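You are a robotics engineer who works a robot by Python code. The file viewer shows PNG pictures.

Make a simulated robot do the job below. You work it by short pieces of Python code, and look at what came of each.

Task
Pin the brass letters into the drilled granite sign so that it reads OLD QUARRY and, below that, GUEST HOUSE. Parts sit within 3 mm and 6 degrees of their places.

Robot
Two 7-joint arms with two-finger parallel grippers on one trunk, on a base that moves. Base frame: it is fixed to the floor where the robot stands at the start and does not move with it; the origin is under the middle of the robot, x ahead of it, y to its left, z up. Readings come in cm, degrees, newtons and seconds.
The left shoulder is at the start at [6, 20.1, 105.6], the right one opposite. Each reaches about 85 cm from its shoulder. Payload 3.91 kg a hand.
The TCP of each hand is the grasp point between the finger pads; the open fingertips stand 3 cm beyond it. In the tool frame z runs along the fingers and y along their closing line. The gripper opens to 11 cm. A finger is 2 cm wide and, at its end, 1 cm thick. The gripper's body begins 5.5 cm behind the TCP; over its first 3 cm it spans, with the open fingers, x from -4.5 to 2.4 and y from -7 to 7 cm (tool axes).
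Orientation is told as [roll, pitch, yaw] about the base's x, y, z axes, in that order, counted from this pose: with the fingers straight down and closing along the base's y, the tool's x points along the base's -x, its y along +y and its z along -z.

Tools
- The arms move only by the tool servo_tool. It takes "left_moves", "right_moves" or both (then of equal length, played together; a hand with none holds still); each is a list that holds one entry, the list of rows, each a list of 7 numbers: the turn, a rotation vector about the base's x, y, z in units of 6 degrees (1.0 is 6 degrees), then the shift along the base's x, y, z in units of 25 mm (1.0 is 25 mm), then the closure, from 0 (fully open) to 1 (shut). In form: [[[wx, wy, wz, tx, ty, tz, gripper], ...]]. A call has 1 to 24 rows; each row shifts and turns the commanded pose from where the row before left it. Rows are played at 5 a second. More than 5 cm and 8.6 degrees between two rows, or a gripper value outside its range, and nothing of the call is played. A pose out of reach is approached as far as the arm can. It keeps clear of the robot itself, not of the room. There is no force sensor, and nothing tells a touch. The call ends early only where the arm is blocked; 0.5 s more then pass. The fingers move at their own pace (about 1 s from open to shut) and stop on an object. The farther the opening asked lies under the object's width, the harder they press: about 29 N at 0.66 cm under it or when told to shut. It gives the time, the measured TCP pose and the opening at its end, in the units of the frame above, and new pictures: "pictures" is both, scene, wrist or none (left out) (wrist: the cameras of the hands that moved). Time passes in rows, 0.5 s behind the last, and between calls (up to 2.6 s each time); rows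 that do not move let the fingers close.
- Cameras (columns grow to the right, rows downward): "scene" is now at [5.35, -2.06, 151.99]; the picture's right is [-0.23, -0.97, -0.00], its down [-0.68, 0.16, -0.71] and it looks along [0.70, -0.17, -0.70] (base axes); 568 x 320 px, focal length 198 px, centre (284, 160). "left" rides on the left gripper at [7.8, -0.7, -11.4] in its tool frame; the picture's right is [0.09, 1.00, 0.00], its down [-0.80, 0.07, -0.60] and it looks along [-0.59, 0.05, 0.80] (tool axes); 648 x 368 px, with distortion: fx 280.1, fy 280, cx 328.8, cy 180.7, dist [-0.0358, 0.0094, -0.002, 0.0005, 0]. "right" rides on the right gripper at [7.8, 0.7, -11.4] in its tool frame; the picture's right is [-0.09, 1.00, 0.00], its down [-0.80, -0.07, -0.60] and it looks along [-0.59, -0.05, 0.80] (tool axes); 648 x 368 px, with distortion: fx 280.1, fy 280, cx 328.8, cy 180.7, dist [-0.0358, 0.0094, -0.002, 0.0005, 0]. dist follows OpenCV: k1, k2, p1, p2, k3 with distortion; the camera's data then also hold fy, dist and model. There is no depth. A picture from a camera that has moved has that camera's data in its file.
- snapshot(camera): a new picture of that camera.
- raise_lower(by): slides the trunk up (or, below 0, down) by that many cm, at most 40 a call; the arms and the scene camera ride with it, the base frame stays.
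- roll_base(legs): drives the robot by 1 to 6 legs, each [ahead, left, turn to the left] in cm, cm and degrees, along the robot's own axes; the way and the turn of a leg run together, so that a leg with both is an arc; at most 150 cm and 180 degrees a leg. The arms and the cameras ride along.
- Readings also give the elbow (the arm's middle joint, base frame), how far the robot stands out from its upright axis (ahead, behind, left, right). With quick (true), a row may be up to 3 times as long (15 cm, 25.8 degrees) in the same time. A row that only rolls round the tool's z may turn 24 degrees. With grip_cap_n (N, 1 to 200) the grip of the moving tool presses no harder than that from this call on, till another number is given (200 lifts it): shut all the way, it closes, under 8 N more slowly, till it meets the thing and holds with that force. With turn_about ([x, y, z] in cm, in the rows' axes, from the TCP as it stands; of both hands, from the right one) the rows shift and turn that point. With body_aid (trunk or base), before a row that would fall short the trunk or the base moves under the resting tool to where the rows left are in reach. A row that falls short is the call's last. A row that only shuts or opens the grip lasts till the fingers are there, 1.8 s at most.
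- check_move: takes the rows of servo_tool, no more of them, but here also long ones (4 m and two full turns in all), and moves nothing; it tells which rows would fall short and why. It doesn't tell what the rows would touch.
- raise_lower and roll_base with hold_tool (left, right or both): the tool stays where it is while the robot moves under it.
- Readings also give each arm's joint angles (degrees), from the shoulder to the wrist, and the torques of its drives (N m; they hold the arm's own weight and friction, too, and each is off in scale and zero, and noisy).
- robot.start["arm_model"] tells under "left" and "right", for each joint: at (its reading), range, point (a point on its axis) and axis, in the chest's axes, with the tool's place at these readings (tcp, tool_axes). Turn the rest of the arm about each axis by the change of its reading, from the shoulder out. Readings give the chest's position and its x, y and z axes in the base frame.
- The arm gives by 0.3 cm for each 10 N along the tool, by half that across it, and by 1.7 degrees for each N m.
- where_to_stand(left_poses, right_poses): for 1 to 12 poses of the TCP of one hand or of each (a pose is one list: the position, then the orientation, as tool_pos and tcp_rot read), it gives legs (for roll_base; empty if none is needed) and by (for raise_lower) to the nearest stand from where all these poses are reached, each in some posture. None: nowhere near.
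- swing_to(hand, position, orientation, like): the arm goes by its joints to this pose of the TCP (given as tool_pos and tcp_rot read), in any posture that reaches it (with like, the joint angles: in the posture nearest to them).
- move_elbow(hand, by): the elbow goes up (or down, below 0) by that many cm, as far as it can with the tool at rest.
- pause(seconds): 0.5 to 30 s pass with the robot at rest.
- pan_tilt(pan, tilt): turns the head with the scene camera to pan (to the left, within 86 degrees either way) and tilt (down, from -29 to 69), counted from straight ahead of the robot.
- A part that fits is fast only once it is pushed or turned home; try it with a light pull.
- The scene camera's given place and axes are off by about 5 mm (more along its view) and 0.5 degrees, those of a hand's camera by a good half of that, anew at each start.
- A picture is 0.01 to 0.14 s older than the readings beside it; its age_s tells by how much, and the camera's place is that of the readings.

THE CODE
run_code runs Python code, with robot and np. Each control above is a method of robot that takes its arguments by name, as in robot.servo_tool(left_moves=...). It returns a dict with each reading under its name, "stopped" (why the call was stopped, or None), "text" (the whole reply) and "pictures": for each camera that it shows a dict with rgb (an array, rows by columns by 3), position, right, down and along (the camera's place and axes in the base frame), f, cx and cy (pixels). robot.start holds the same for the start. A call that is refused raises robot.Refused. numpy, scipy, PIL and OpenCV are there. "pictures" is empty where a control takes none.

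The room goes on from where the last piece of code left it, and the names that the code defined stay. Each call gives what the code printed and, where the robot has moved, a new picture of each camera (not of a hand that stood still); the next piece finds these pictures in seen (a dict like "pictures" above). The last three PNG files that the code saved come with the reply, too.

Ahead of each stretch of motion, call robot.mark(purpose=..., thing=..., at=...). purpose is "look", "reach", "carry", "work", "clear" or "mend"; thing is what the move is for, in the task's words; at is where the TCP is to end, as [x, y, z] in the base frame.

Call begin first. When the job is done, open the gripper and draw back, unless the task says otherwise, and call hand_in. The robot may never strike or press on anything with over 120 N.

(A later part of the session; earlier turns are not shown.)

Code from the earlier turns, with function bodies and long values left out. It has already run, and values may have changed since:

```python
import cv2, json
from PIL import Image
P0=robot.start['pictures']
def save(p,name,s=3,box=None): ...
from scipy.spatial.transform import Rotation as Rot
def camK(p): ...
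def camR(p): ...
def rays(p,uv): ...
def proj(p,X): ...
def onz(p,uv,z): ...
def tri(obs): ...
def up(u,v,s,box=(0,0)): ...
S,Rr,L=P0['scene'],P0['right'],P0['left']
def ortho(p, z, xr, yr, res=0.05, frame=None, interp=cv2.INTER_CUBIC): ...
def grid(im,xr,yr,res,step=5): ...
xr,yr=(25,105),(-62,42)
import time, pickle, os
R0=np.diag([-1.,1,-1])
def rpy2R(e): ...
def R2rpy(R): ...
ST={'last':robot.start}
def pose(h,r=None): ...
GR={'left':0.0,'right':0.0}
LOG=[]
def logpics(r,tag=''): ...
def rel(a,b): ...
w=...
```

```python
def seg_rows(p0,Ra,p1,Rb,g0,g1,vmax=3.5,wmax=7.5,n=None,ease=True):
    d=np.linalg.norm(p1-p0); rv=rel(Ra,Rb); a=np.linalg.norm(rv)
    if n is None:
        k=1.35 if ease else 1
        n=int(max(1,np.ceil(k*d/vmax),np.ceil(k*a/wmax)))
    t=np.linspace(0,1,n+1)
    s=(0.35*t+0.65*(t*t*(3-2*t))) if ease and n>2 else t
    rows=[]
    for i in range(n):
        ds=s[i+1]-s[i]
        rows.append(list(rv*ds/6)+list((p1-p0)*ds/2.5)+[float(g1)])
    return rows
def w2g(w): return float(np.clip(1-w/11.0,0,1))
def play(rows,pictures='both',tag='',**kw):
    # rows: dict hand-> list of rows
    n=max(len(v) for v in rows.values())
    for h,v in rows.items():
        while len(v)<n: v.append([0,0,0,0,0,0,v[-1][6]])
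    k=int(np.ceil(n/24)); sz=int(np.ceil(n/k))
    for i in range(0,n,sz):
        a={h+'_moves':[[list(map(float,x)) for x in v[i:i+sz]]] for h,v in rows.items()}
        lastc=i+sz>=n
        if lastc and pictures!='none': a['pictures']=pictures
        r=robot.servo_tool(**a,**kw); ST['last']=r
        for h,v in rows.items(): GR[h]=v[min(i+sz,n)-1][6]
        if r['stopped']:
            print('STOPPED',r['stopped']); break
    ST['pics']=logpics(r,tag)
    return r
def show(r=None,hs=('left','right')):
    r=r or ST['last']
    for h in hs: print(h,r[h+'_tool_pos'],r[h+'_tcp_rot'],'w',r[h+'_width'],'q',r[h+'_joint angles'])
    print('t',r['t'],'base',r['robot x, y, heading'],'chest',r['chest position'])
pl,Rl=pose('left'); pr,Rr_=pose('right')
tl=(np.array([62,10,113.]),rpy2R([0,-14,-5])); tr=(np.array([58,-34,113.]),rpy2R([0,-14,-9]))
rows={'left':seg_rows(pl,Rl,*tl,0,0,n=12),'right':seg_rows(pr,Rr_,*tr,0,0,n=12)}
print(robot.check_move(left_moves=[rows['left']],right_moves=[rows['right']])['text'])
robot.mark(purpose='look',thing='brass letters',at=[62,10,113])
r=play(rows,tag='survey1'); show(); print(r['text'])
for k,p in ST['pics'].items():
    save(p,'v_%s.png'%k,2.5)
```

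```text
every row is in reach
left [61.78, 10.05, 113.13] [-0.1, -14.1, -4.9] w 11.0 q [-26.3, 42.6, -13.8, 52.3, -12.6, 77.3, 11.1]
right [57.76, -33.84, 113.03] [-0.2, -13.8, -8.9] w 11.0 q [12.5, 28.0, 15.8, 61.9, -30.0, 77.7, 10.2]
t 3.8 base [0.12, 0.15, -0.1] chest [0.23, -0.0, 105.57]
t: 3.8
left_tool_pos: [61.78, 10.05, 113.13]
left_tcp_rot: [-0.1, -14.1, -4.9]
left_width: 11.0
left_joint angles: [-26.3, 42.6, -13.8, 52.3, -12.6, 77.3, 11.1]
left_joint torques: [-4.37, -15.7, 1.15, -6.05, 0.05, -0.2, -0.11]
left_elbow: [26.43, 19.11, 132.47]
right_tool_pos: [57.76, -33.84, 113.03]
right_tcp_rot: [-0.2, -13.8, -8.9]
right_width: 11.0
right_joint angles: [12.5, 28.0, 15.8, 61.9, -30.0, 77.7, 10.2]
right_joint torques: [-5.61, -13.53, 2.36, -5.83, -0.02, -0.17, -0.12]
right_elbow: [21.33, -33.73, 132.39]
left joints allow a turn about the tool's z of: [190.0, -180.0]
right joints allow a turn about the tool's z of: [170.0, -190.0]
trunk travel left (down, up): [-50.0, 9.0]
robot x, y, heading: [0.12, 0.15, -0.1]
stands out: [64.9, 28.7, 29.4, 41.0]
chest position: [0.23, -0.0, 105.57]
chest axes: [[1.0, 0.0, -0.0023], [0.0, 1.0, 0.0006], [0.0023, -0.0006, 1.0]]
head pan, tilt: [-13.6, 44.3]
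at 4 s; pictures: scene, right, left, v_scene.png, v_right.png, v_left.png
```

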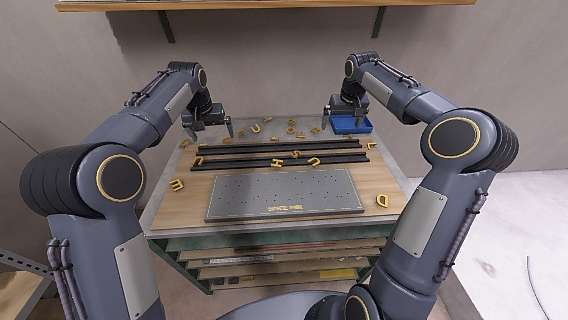

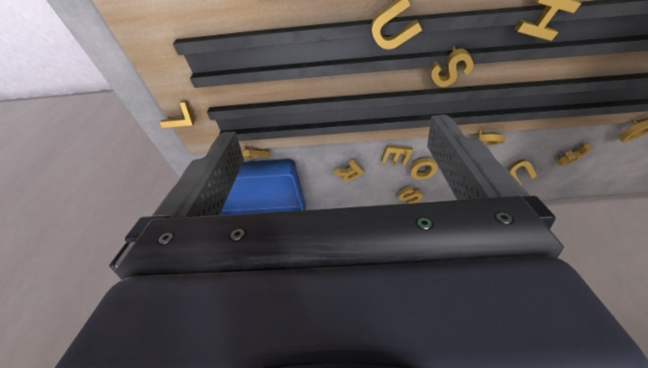

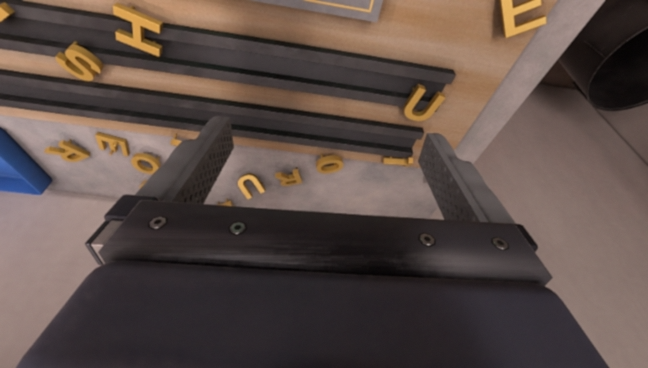

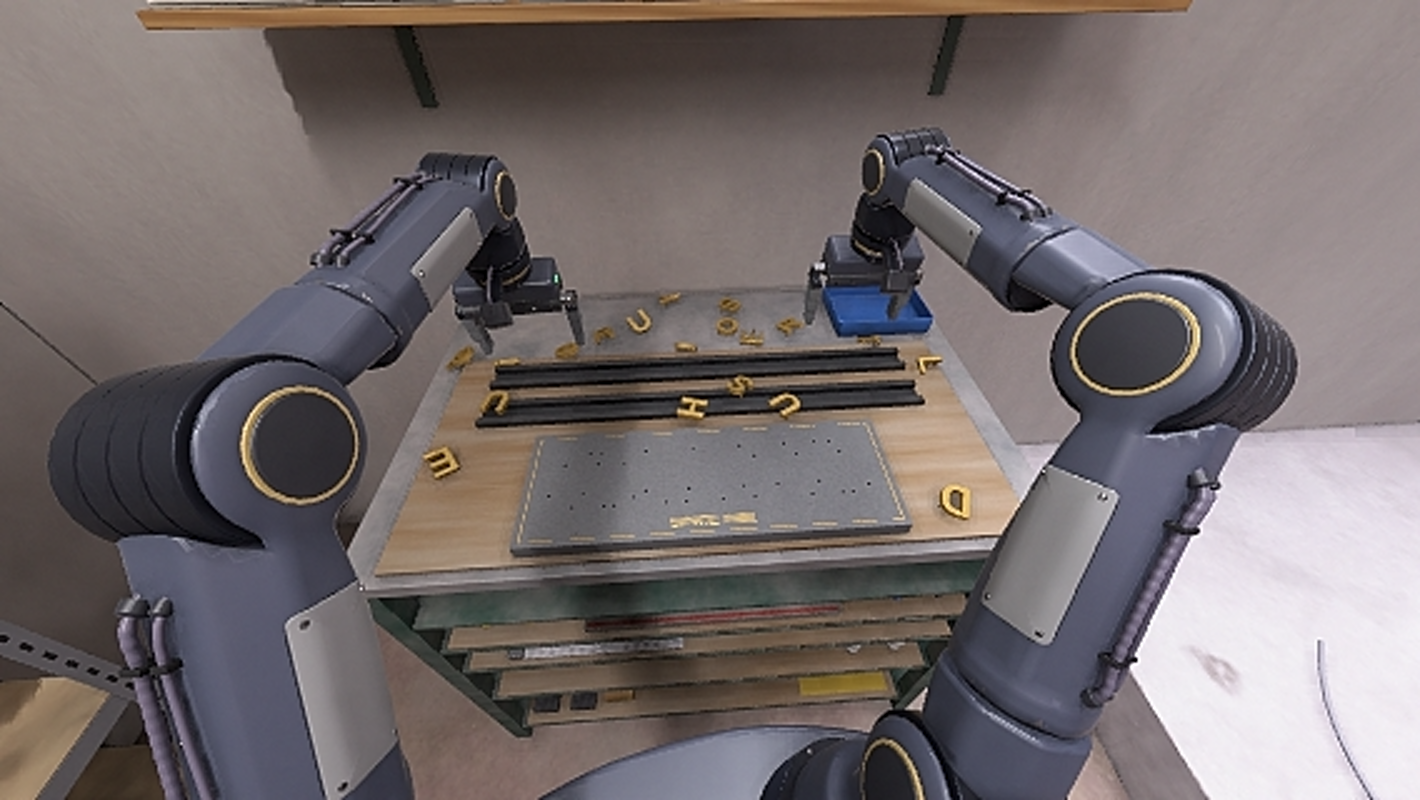

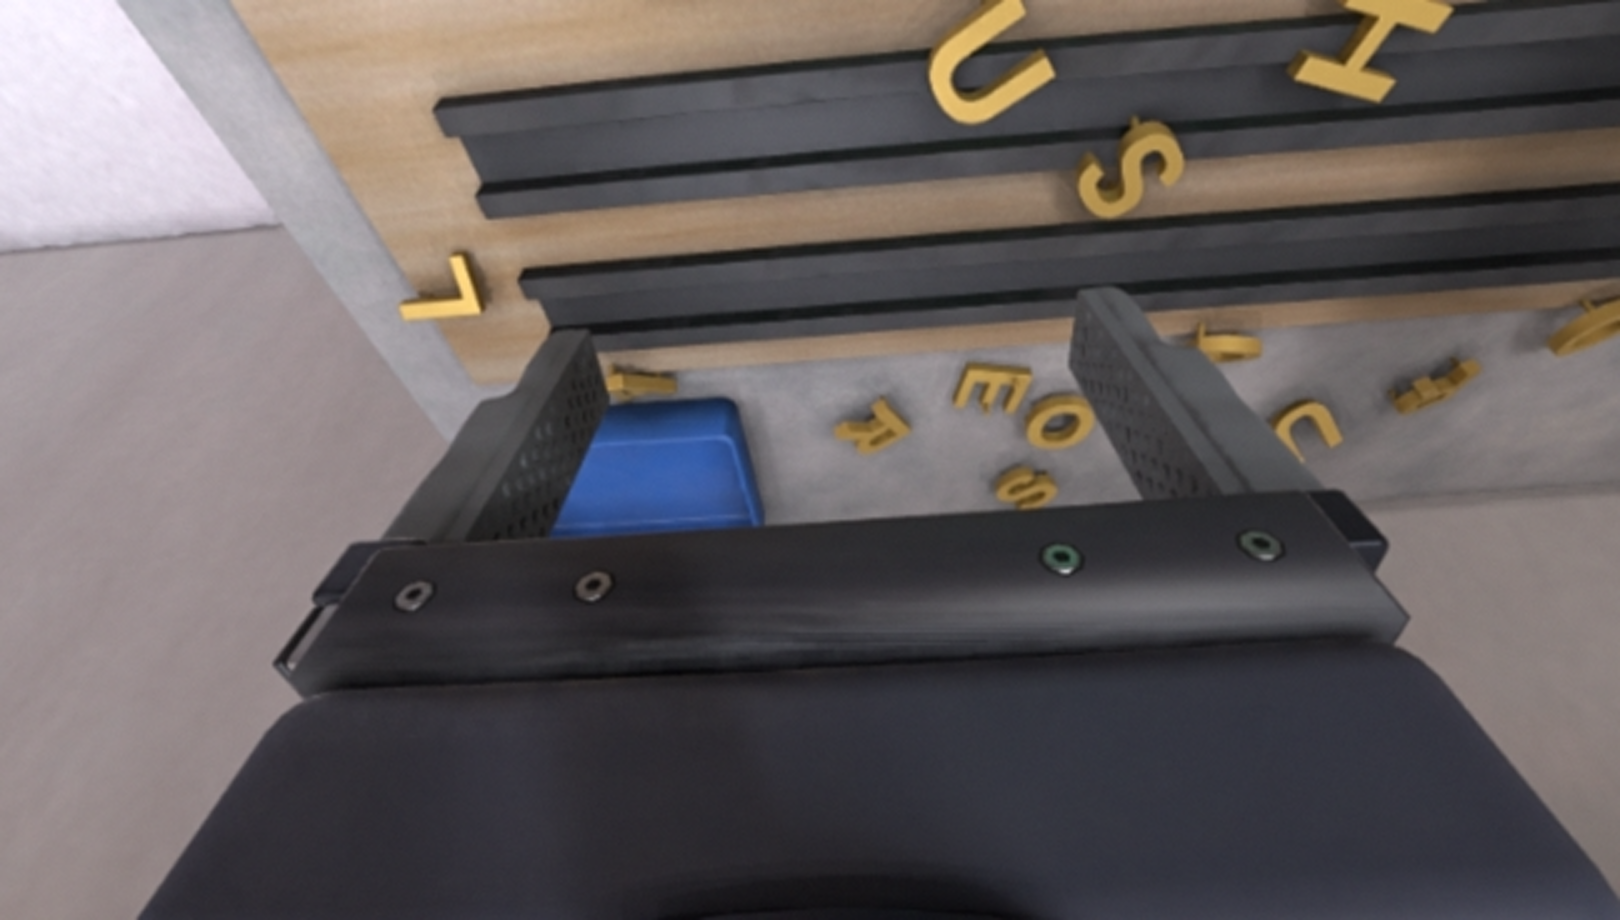

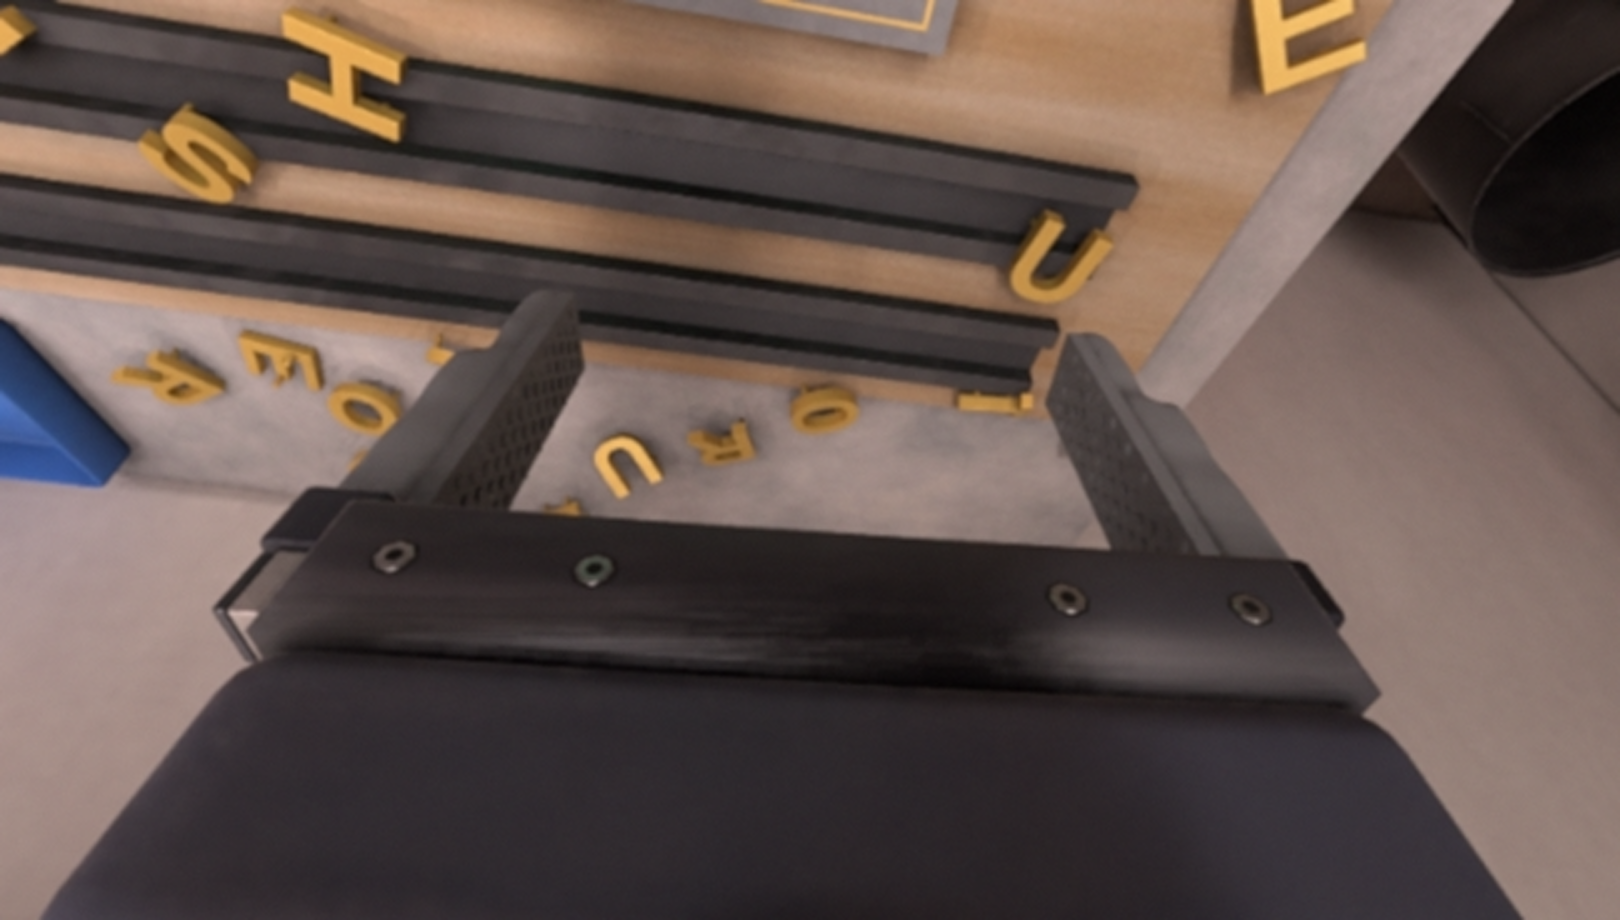

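```python
def avg(cam,n=6,tag=''):
    ims=[]
    for i in range(n):
        r=robot.snapshot(camera=cam); p=r['pictures'][cam]; ims.append(p['rgb'].astype(np.float32))
    p=dict(p); p['rgb']=np.mean(ims,0); p['cam']=cam; p['tag']=tag; p['id']=len(LOG)
    p['rd']={a:b for a,b in ST['last'].items() if a not in('pictures','text','arm_model')}
    p['std']=float(np.std(ims,0).mean())
    LOG.append(p); return p
A={c:avg(c,8,'survey1') for c in('left','right','scene')}
print({c:(A[c]['std'],A[c]['position'],ST['pics'][c]['position']) for c in A})
def crop(p,c,half=22,s=7,rot=True):
    im=np.clip(p['rgb'],0,255).astype(np.uint8)
    M=np.array([[s,0,s*(half-c[0])],[0,s,s*(half-c[1])]],float)
    o=cv2.warpAffine(im,M,(2*half*s,2*half*s),flags=cv2.INTER_LANCZOS4)
    return o[::-1,::-1].copy() if rot else o
def sheet(ims,name,cols=5):
    h=max(i.shape[0] for i in ims); w=max(i.shape[1] for i in ims)
    rws=int(np.ceil(len(ims)/cols)); o=np.zeros((h*rws,w*min(cols,len(ims)),3),np.uint8)
    for k,i in enumerate(ims): o[k//cols*h:k//cols*h+i.shape[0],k%cols*w:k%cols*w+i.shape[1]]=i
    Image.fromarray(o).save(name)
cr=[(178,115),(256,153),(349,170),(397,155),(424,169),(410,195),(490,138),(523,172),(574,154),(632,131)]
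cl=[(68,151),(112,144),(146,163),(251,186),(289,178),(329,164),(398,161),(425,103),(79,62),(225,203)]
sheet([crop(A['right'],c) for c in cr]+[crop(A['left'],c) for c in cl],'a.png')
sheet([crop(A['right'],c,36,7) for c in [(397,25),(452,68),(548,18)]]+[crop(A['left'],c,36,7) for c in [(138,30),(425,103)]]+[crop(P0['right'],(221,79),36,7)],'b.png',3)
Image.fromarray(grid(ortho(A['scene'],90,xr,yr,0.07),xr,yr,0.07)).save('c.png')
```

```text
{'left': (4.01431941986084, array([ 51.28,  10.35, 122.2 ]), array([ 51.28,  10.35, 122.2 ])), 'right': (3.146331310272217, array([ 47.79, -31.56, 122.3 ]), array([ 47.79, -31.56, 122.3 ])), 'scene': (0.6894893646240234, array([  5.55,  -2.07, 151.98]), array([  5.55,  -2.07, 151.98]))}
at 4 s; pictures: a.png, b.png, c.png
```

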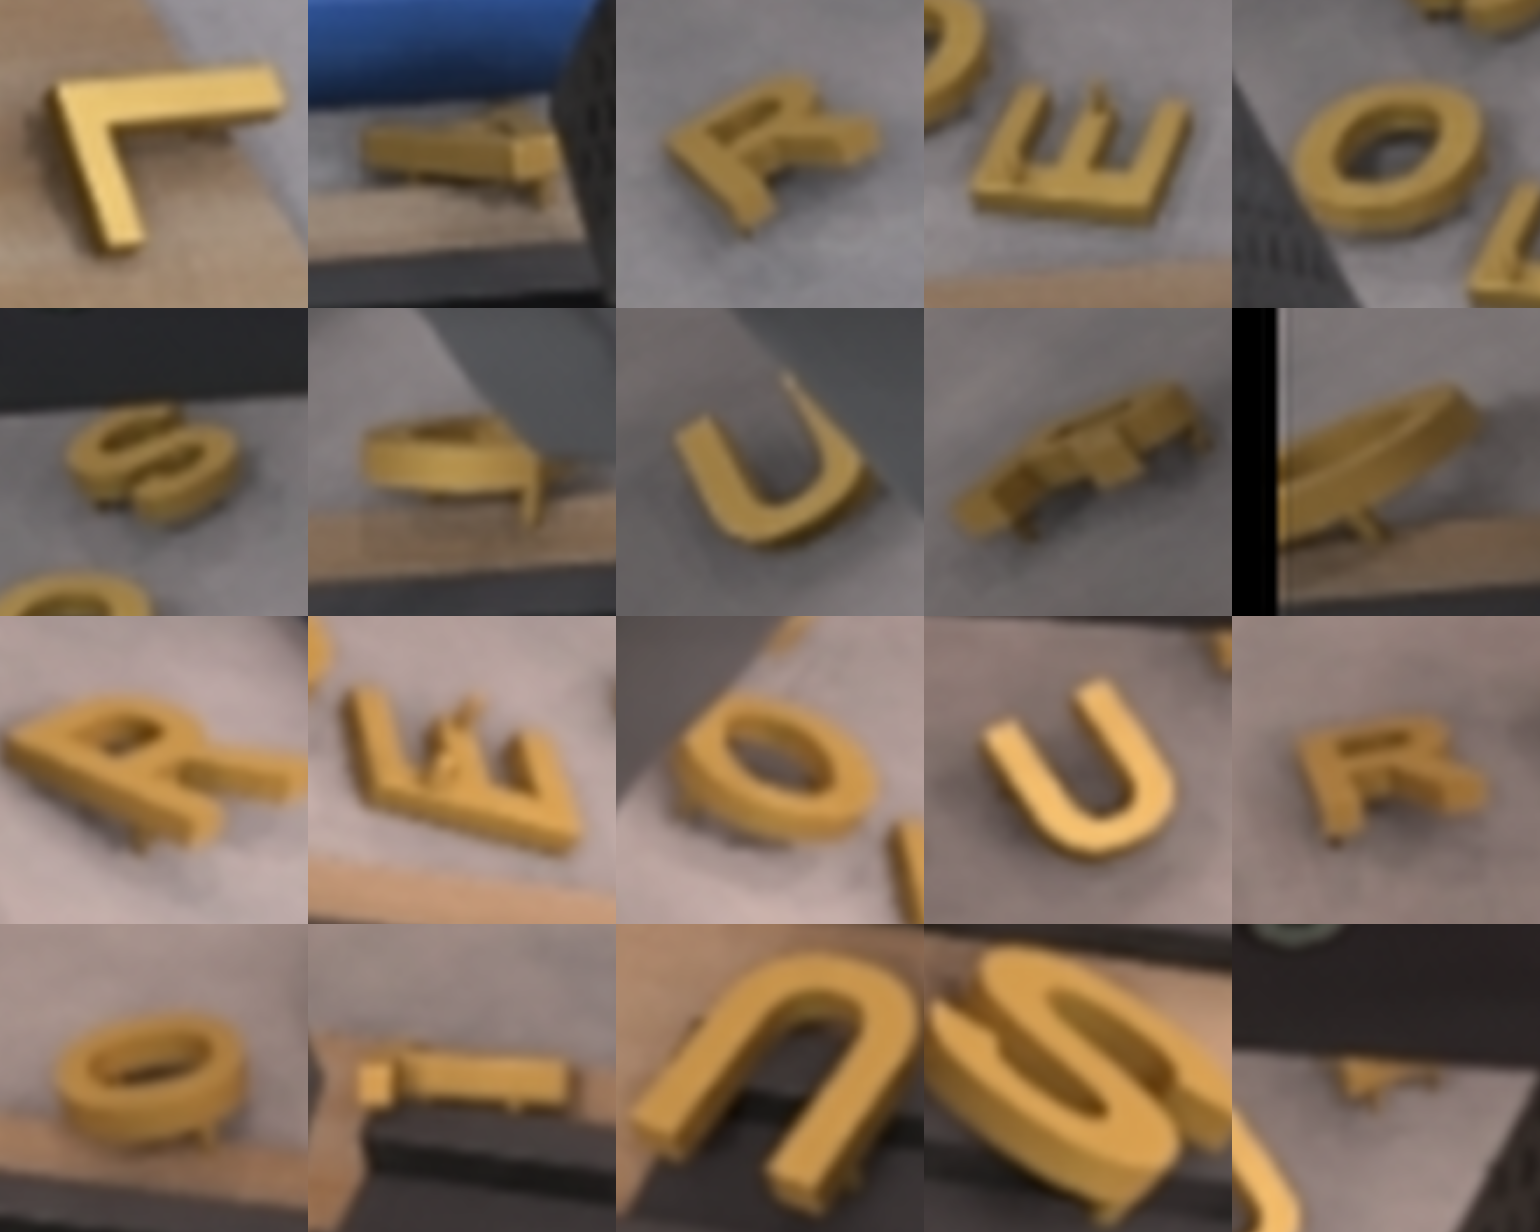

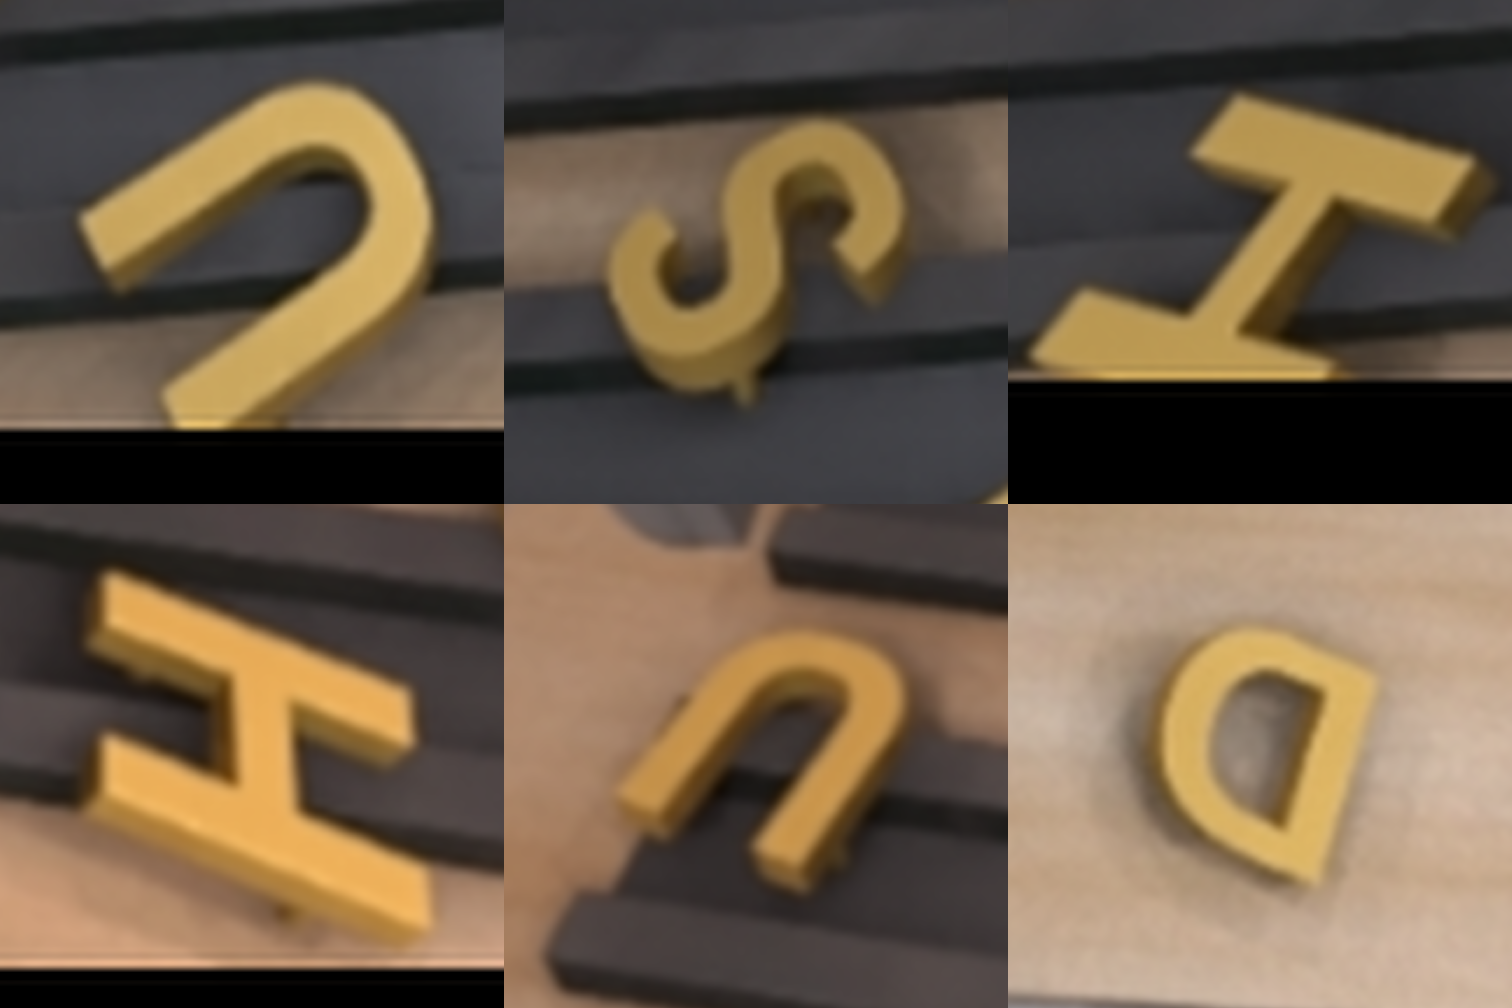

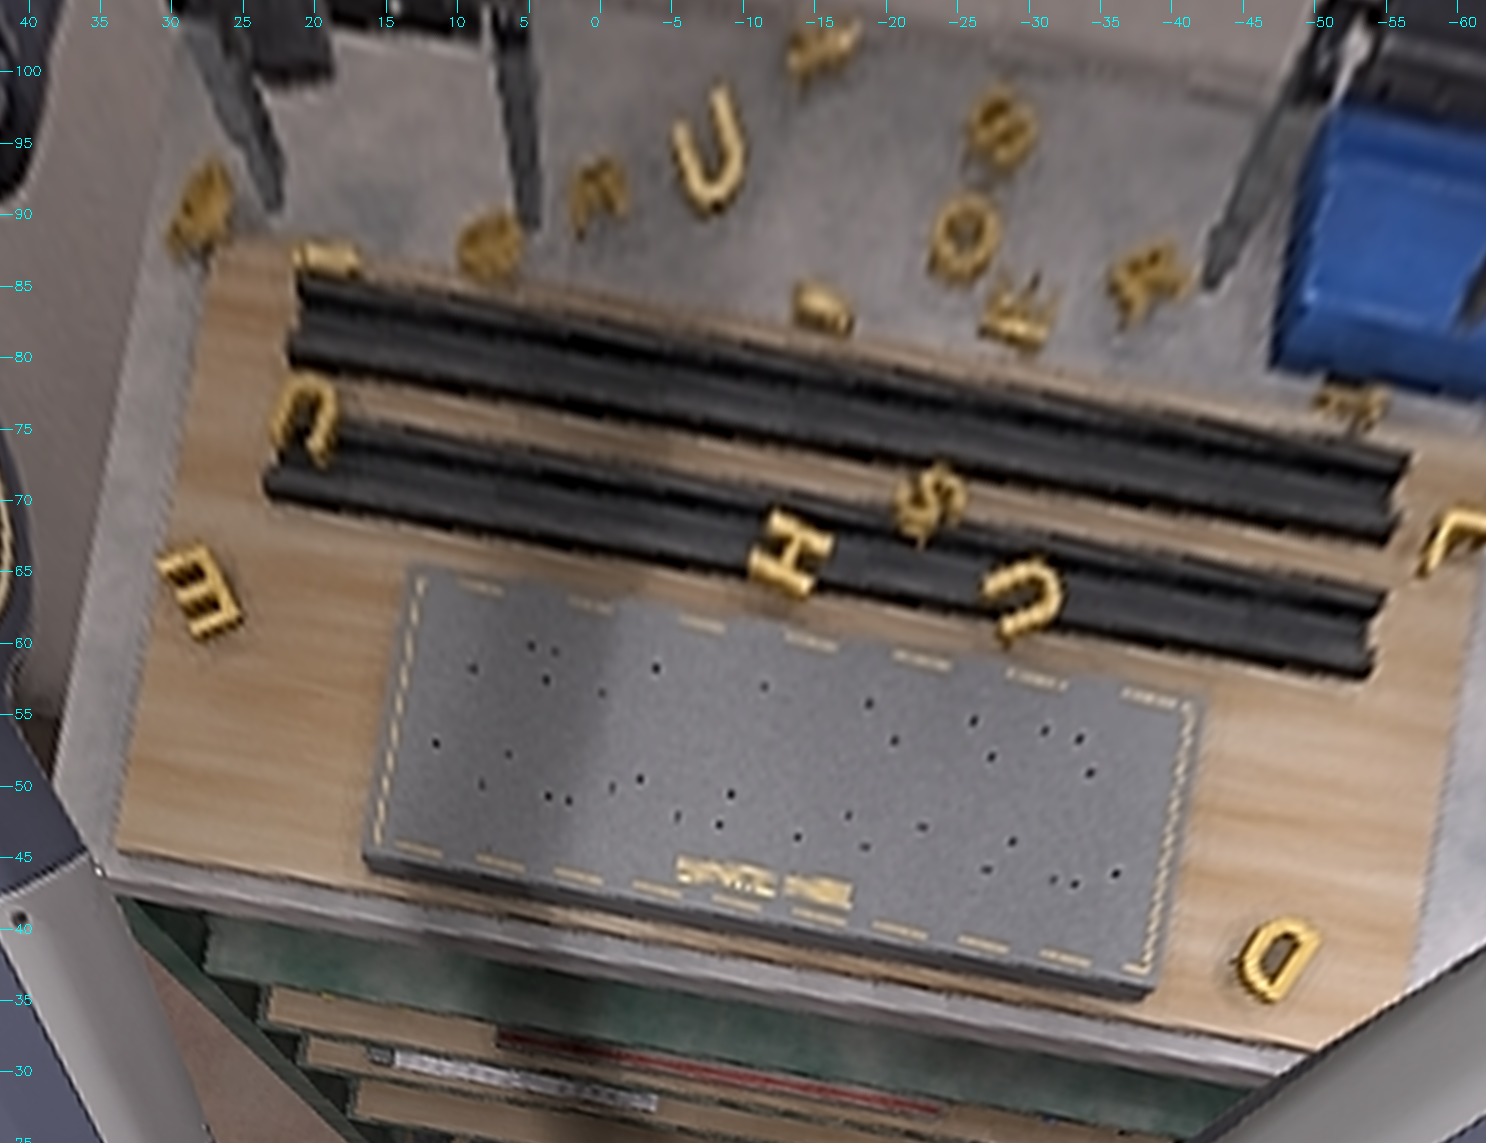

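```python
from scipy import ndimage as ndi
def holes_in(p,zs=91.6,poly=None,thr=14):
    g=np.asarray(p['rgb'],np.float32).mean(2)
    bg=cv2.medianBlur(np.clip(g,0,255).astype(np.uint8),15).astype(np.float32)
    d=cv2.GaussianBlur(bg-g,(0,0),0.8)
    mx=(d==ndi.maximum_filter(d,7))&(d>thr)
    out=[]
    for v,u in zip(*np.nonzero(mx)):
        if u<6 or v<6 or u>g.shape[1]-7 or v>g.shape[0]-7: continue
        w=np.clip((bg-g)[v-3:v+4,u-3:u+4]-0.2*d[v,u],0,None); yy,xx=np.mgrid[-3:4,-3:4]
        ring=g[v-5:v+6,u-5:u+6].copy(); ring[2:-2,2:-2]=np.nan
        if np.nanstd(ring)>7: continue
        out.append((u+(w*xx).sum()/w.sum(),v+(w*yy).sum()/w.sum(),d[v,u]))
    return np.array(out)
SA=np.radians(-9.05); SO=np.array([48.7,-10.75])
def w2s(X,o=None,a=None):
    o=SO if o is None else o; a=SA if a is None else a
    X=np.atleast_2d(X); d=X[:,:2]-o
    return np.c_[d@np.array([np.sin(a),-np.cos(a)]),d@np.array([np.cos(a),np.sin(a)])]
HH={}
for k in('right','left'):
    h=holes_in(P0[k]); s=w2s(onz(P0[k],h[:,:2],91.6)); m=(abs(s[:,0])<25.5)&(abs(s[:,1]-1)<7)
    h=h[m]; s=s[m]; o=np.lexsort((s[:,0],s[:,1]<1)); HH[k]=(h[o],s[o])
    print(k); print(np.round(np.c_[s[o],h[o]],2))
import subprocess
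print(subprocess.run('fc-list | head -50; python -c "import matplotlib;print(matplotlib.__file__)"; pip list 2>/dev/null | head -60',shell=True,capture_output=True,text=True).stdout)
```

```text
right
[[-21.79   3.71 560.94 162.59  23.68]
 [-18.18   5.65 535.97 170.59  27.76]
 [-16.74   3.58 534.2  160.25  24.01]
 [-16.33   5.76 525.9  170.5   23.06]
 [-12.68   3.59 512.01 158.9   26.84]
 [ -8.58   6.77 482.04 172.74  14.4 ]
 [  5.1    5.78 408.02 163.51  31.42]
 [  7.21   3.59 398.78 151.81  36.27]
 [  8.98   3.57 388.35 151.06  39.68]
 [ 12.25   5.75 366.96 160.91  40.67]
 [ 13.79   3.56 359.74 149.25  43.69]
 [ 17.07   5.73 338.87 159.12  39.45]
 [ 19.42   5.73 325.08 158.33  40.47]
 [ 20.59   3.57 318.82 146.78  44.21]
 [-23.34  -1.76 588.2  135.05  36.76]
 [-19.75  -3.94 575.6  121.22  36.23]
 [-18.48  -1.77 560.6  133.08  30.84]
 [-15.19  -3.96 548.71 119.11  35.46]
 [-13.79  -3.96 540.36 118.5   33.12]
 [-11.1   -2.78 520.66 124.22  36.12]
 [ -9.31  -1.79 507.17 129.14  35.84]
 [ -6.34  -3.94 495.08 115.2   38.14]
 [ -3.44  -3.95 477.16 113.81  41.39]
 [ -3.05  -1.78 469.64 126.51  35.75]
 [  4.95  -1.79 420.37 123.01  37.05]
 [  6.43  -3.87 414.38 109.73  41.6 ]
 [ 10.03  -1.9  388.53 120.19  44.94]
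 [ 11.44  -1.8  379.43 120.15  47.93]
 [ 14.73  -3.97 360.31 105.23  49.9 ]
 [ 16.26  -1.78 348.58 118.22  44.92]
 [ 19.23  -3.99 330.46 103.1   54.34]
 [ 20.72  -3.99 320.5  102.43  46.52]
 [ 23.41  -2.79 302.31 108.89  53.87]]
left
[[-21.7    3.51 355.76 195.87  27.74]
 [-18.13   5.5  334.48 200.23  20.71]
 [-16.7    3.45 329.8  190.49  25.91]
 [-16.26   5.63 324.7  198.88  22.61]
 [-12.61   3.46 307.92 186.24  26.02]
 [ -9.46   5.55 288.88 191.65  26.39]
 [ -5.66   3.57 269.63 179.17  29.53]
 [ -2.08   5.53 248.52 183.73  32.63]
 [ -0.66   5.62 240.58 182.59  27.16]
 [ 13.82   3.49 155.67 156.04  37.98]
 [ 17.07   5.66 137.65 162.54  29.46]
 [ 19.39   5.66 123.69 159.75  35.03]
 [ 20.6    3.53 113.83 147.8   43.4 ]
 [-23.27  -1.92 373.53 174.41  26.66]
 [-19.64  -4.11 357.63 159.91  31.91]
 [-18.4   -1.91 346.91 168.9   32.38]
 [-15.07  -4.1  331.49 154.32  34.7 ]
 [-13.72  -4.08 323.6  152.71  29.56]
 [-11.    -2.9  306.14 155.2   36.3 ]
 [ -9.25  -1.9  294.79 157.96  30.06]
 [ -6.22  -4.08 278.75 143.    41.24]
 [ -3.36  -4.07 261.17 139.28  47.53]
 [ -2.96  -1.88 257.36 150.18  38.9 ]
 [ 10.09  -1.96 175.99 132.58  40.64]
 [ 11.53  -1.83 166.76 131.37  39.86]
 [ 14.81  -4.04 143.59 114.1   48.63]
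 [ 16.3   -1.85 135.62 124.68  47.97]
 [ 19.29  -3.99 113.09 107.77  51.13]
 [ 20.77  -4.03 102.85 105.32  50.43]
 [ 23.46  -2.81  86.1  108.76  52.45]]
at 4 s; pictures: none, as the robot has not moved
```

```python
def uncrop(c,x,y,half=36,s=7):
    N=2*half*s
    return ((N-1-x)/s-half+c[0],(N-1-y)/s-half+c[1])
# H corners: right cam crop (548,18) at offset (1008,0); left cam crop (138,30) at offset (0,504)
Hr=[(1236-1008,93),(1473-1008,158),(1432-1008,222),(1190-1008,153),(1083-1008,289),(1030-1008,354)]
Hl=[(107,571-504),(410,689-504),(414,745-504),(105,628-504),(107,734-504),(104,790-504)]
Hp=[]
for a,b in zip(Hr,Hl):
    X,e=tri([(A['right'],uncrop((548,18),*a)),(A['left'],uncrop((138,30),*b))]); Hp.append(X); print(np.round(X,2),e)
Hp=np.array(Hp)
print(np.linalg.norm(Hp[0]-Hp[1]),np.linalg.norm(Hp[3]-Hp[2]),np.linalg.norm(Hp[0]-Hp[3]),np.linalg.norm(Hp[0]-Hp[5]))
# rails, board, table heights
print('rail end',tri([(A['right'],up(441,99,2.5)),(P0['left'],up(83,429,2.5))]))
print('rail2 end',tri([(A['right'],up(524,270,2.5)),(P0['left'],up(126,519,2.5))]))
print('rail left end',tri([(A['left'],up(1133,174,2.5)),(P0['right'],up(1503,516,2.5))]))
print('R corner',tri([(A['right'],uncrop((349,170),668-616,143,22)),(A['left'],uncrop((68,151),10,738-616,22))]))
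print('E corner',tri([(A['right'],uncrop((397,155),975-924,195,22)),(A['left'],uncrop((112,144),368-308,780-616,22))]))
print('L corner',tri([(A['right'],uncrop((178,115),57,85,22)),(P0['left'],up(79,533,2.5))]))
save(P0['left'],'a.png',6,(0,0,200,260)); save(P0['right'],'b.png',6,(440,0,648,280))
```

```text
[ 66.85 -10.13  91.29] [array([ 0.1, -1. ]), array([0.1, 1. ])]
[ 64.88 -14.17  91.31] [array([ 0.1, -0.9]), array([0.2, 0.9])]
[ 64.04 -13.76  91.25] [array([ 0.1, -0.9]), array([0.2, 0.9])]
[65.98 -9.71 91.22] [array([ 0.2, -1.6]), array([0.2, 1.5])]
[64.23 -8.9  91.29] [array([ 0.2, -1. ]), array([0.1, 1. ])]
[63.43 -8.48 91.27] [array([ 0.3, -1.3]), array([0.2, 1.2])]
4.4894382375173665 4.49079191389366 0.965556559029779 3.7964251098706865
rail end (array([ 57.34434117, -51.47745556,  89.10892368]), [array([-0.9, -0.5]), array([0.6, 0.3])])
rail2 end (array([ 66.69973677, -52.89069458,  89.14263761]), [array([-0.6, -0.4]), array([0.4, 0.3])])
rail left end (array([68.81730489, 24.69073167, 89.94037267]), [array([-0.2,  0.3]), array([ 0.1, -0.2])])
R corner (array([ 86.52648163, -33.8605998 ,  88.40683263]), [array([-0.1, -0.5]), array([-0. ,  0.5])])
E corner (array([ 83.28261591, -25.13393209,  88.22561689]), [array([-0., -0.]), array([-0.,  0.])])
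L corner (array([ 67.88391594, -56.38739621,  90.17590807]), [array([-1.9, -1.1]), array([1.3, 1. ])])
at 4 s; pictures: a.png, b.png
```

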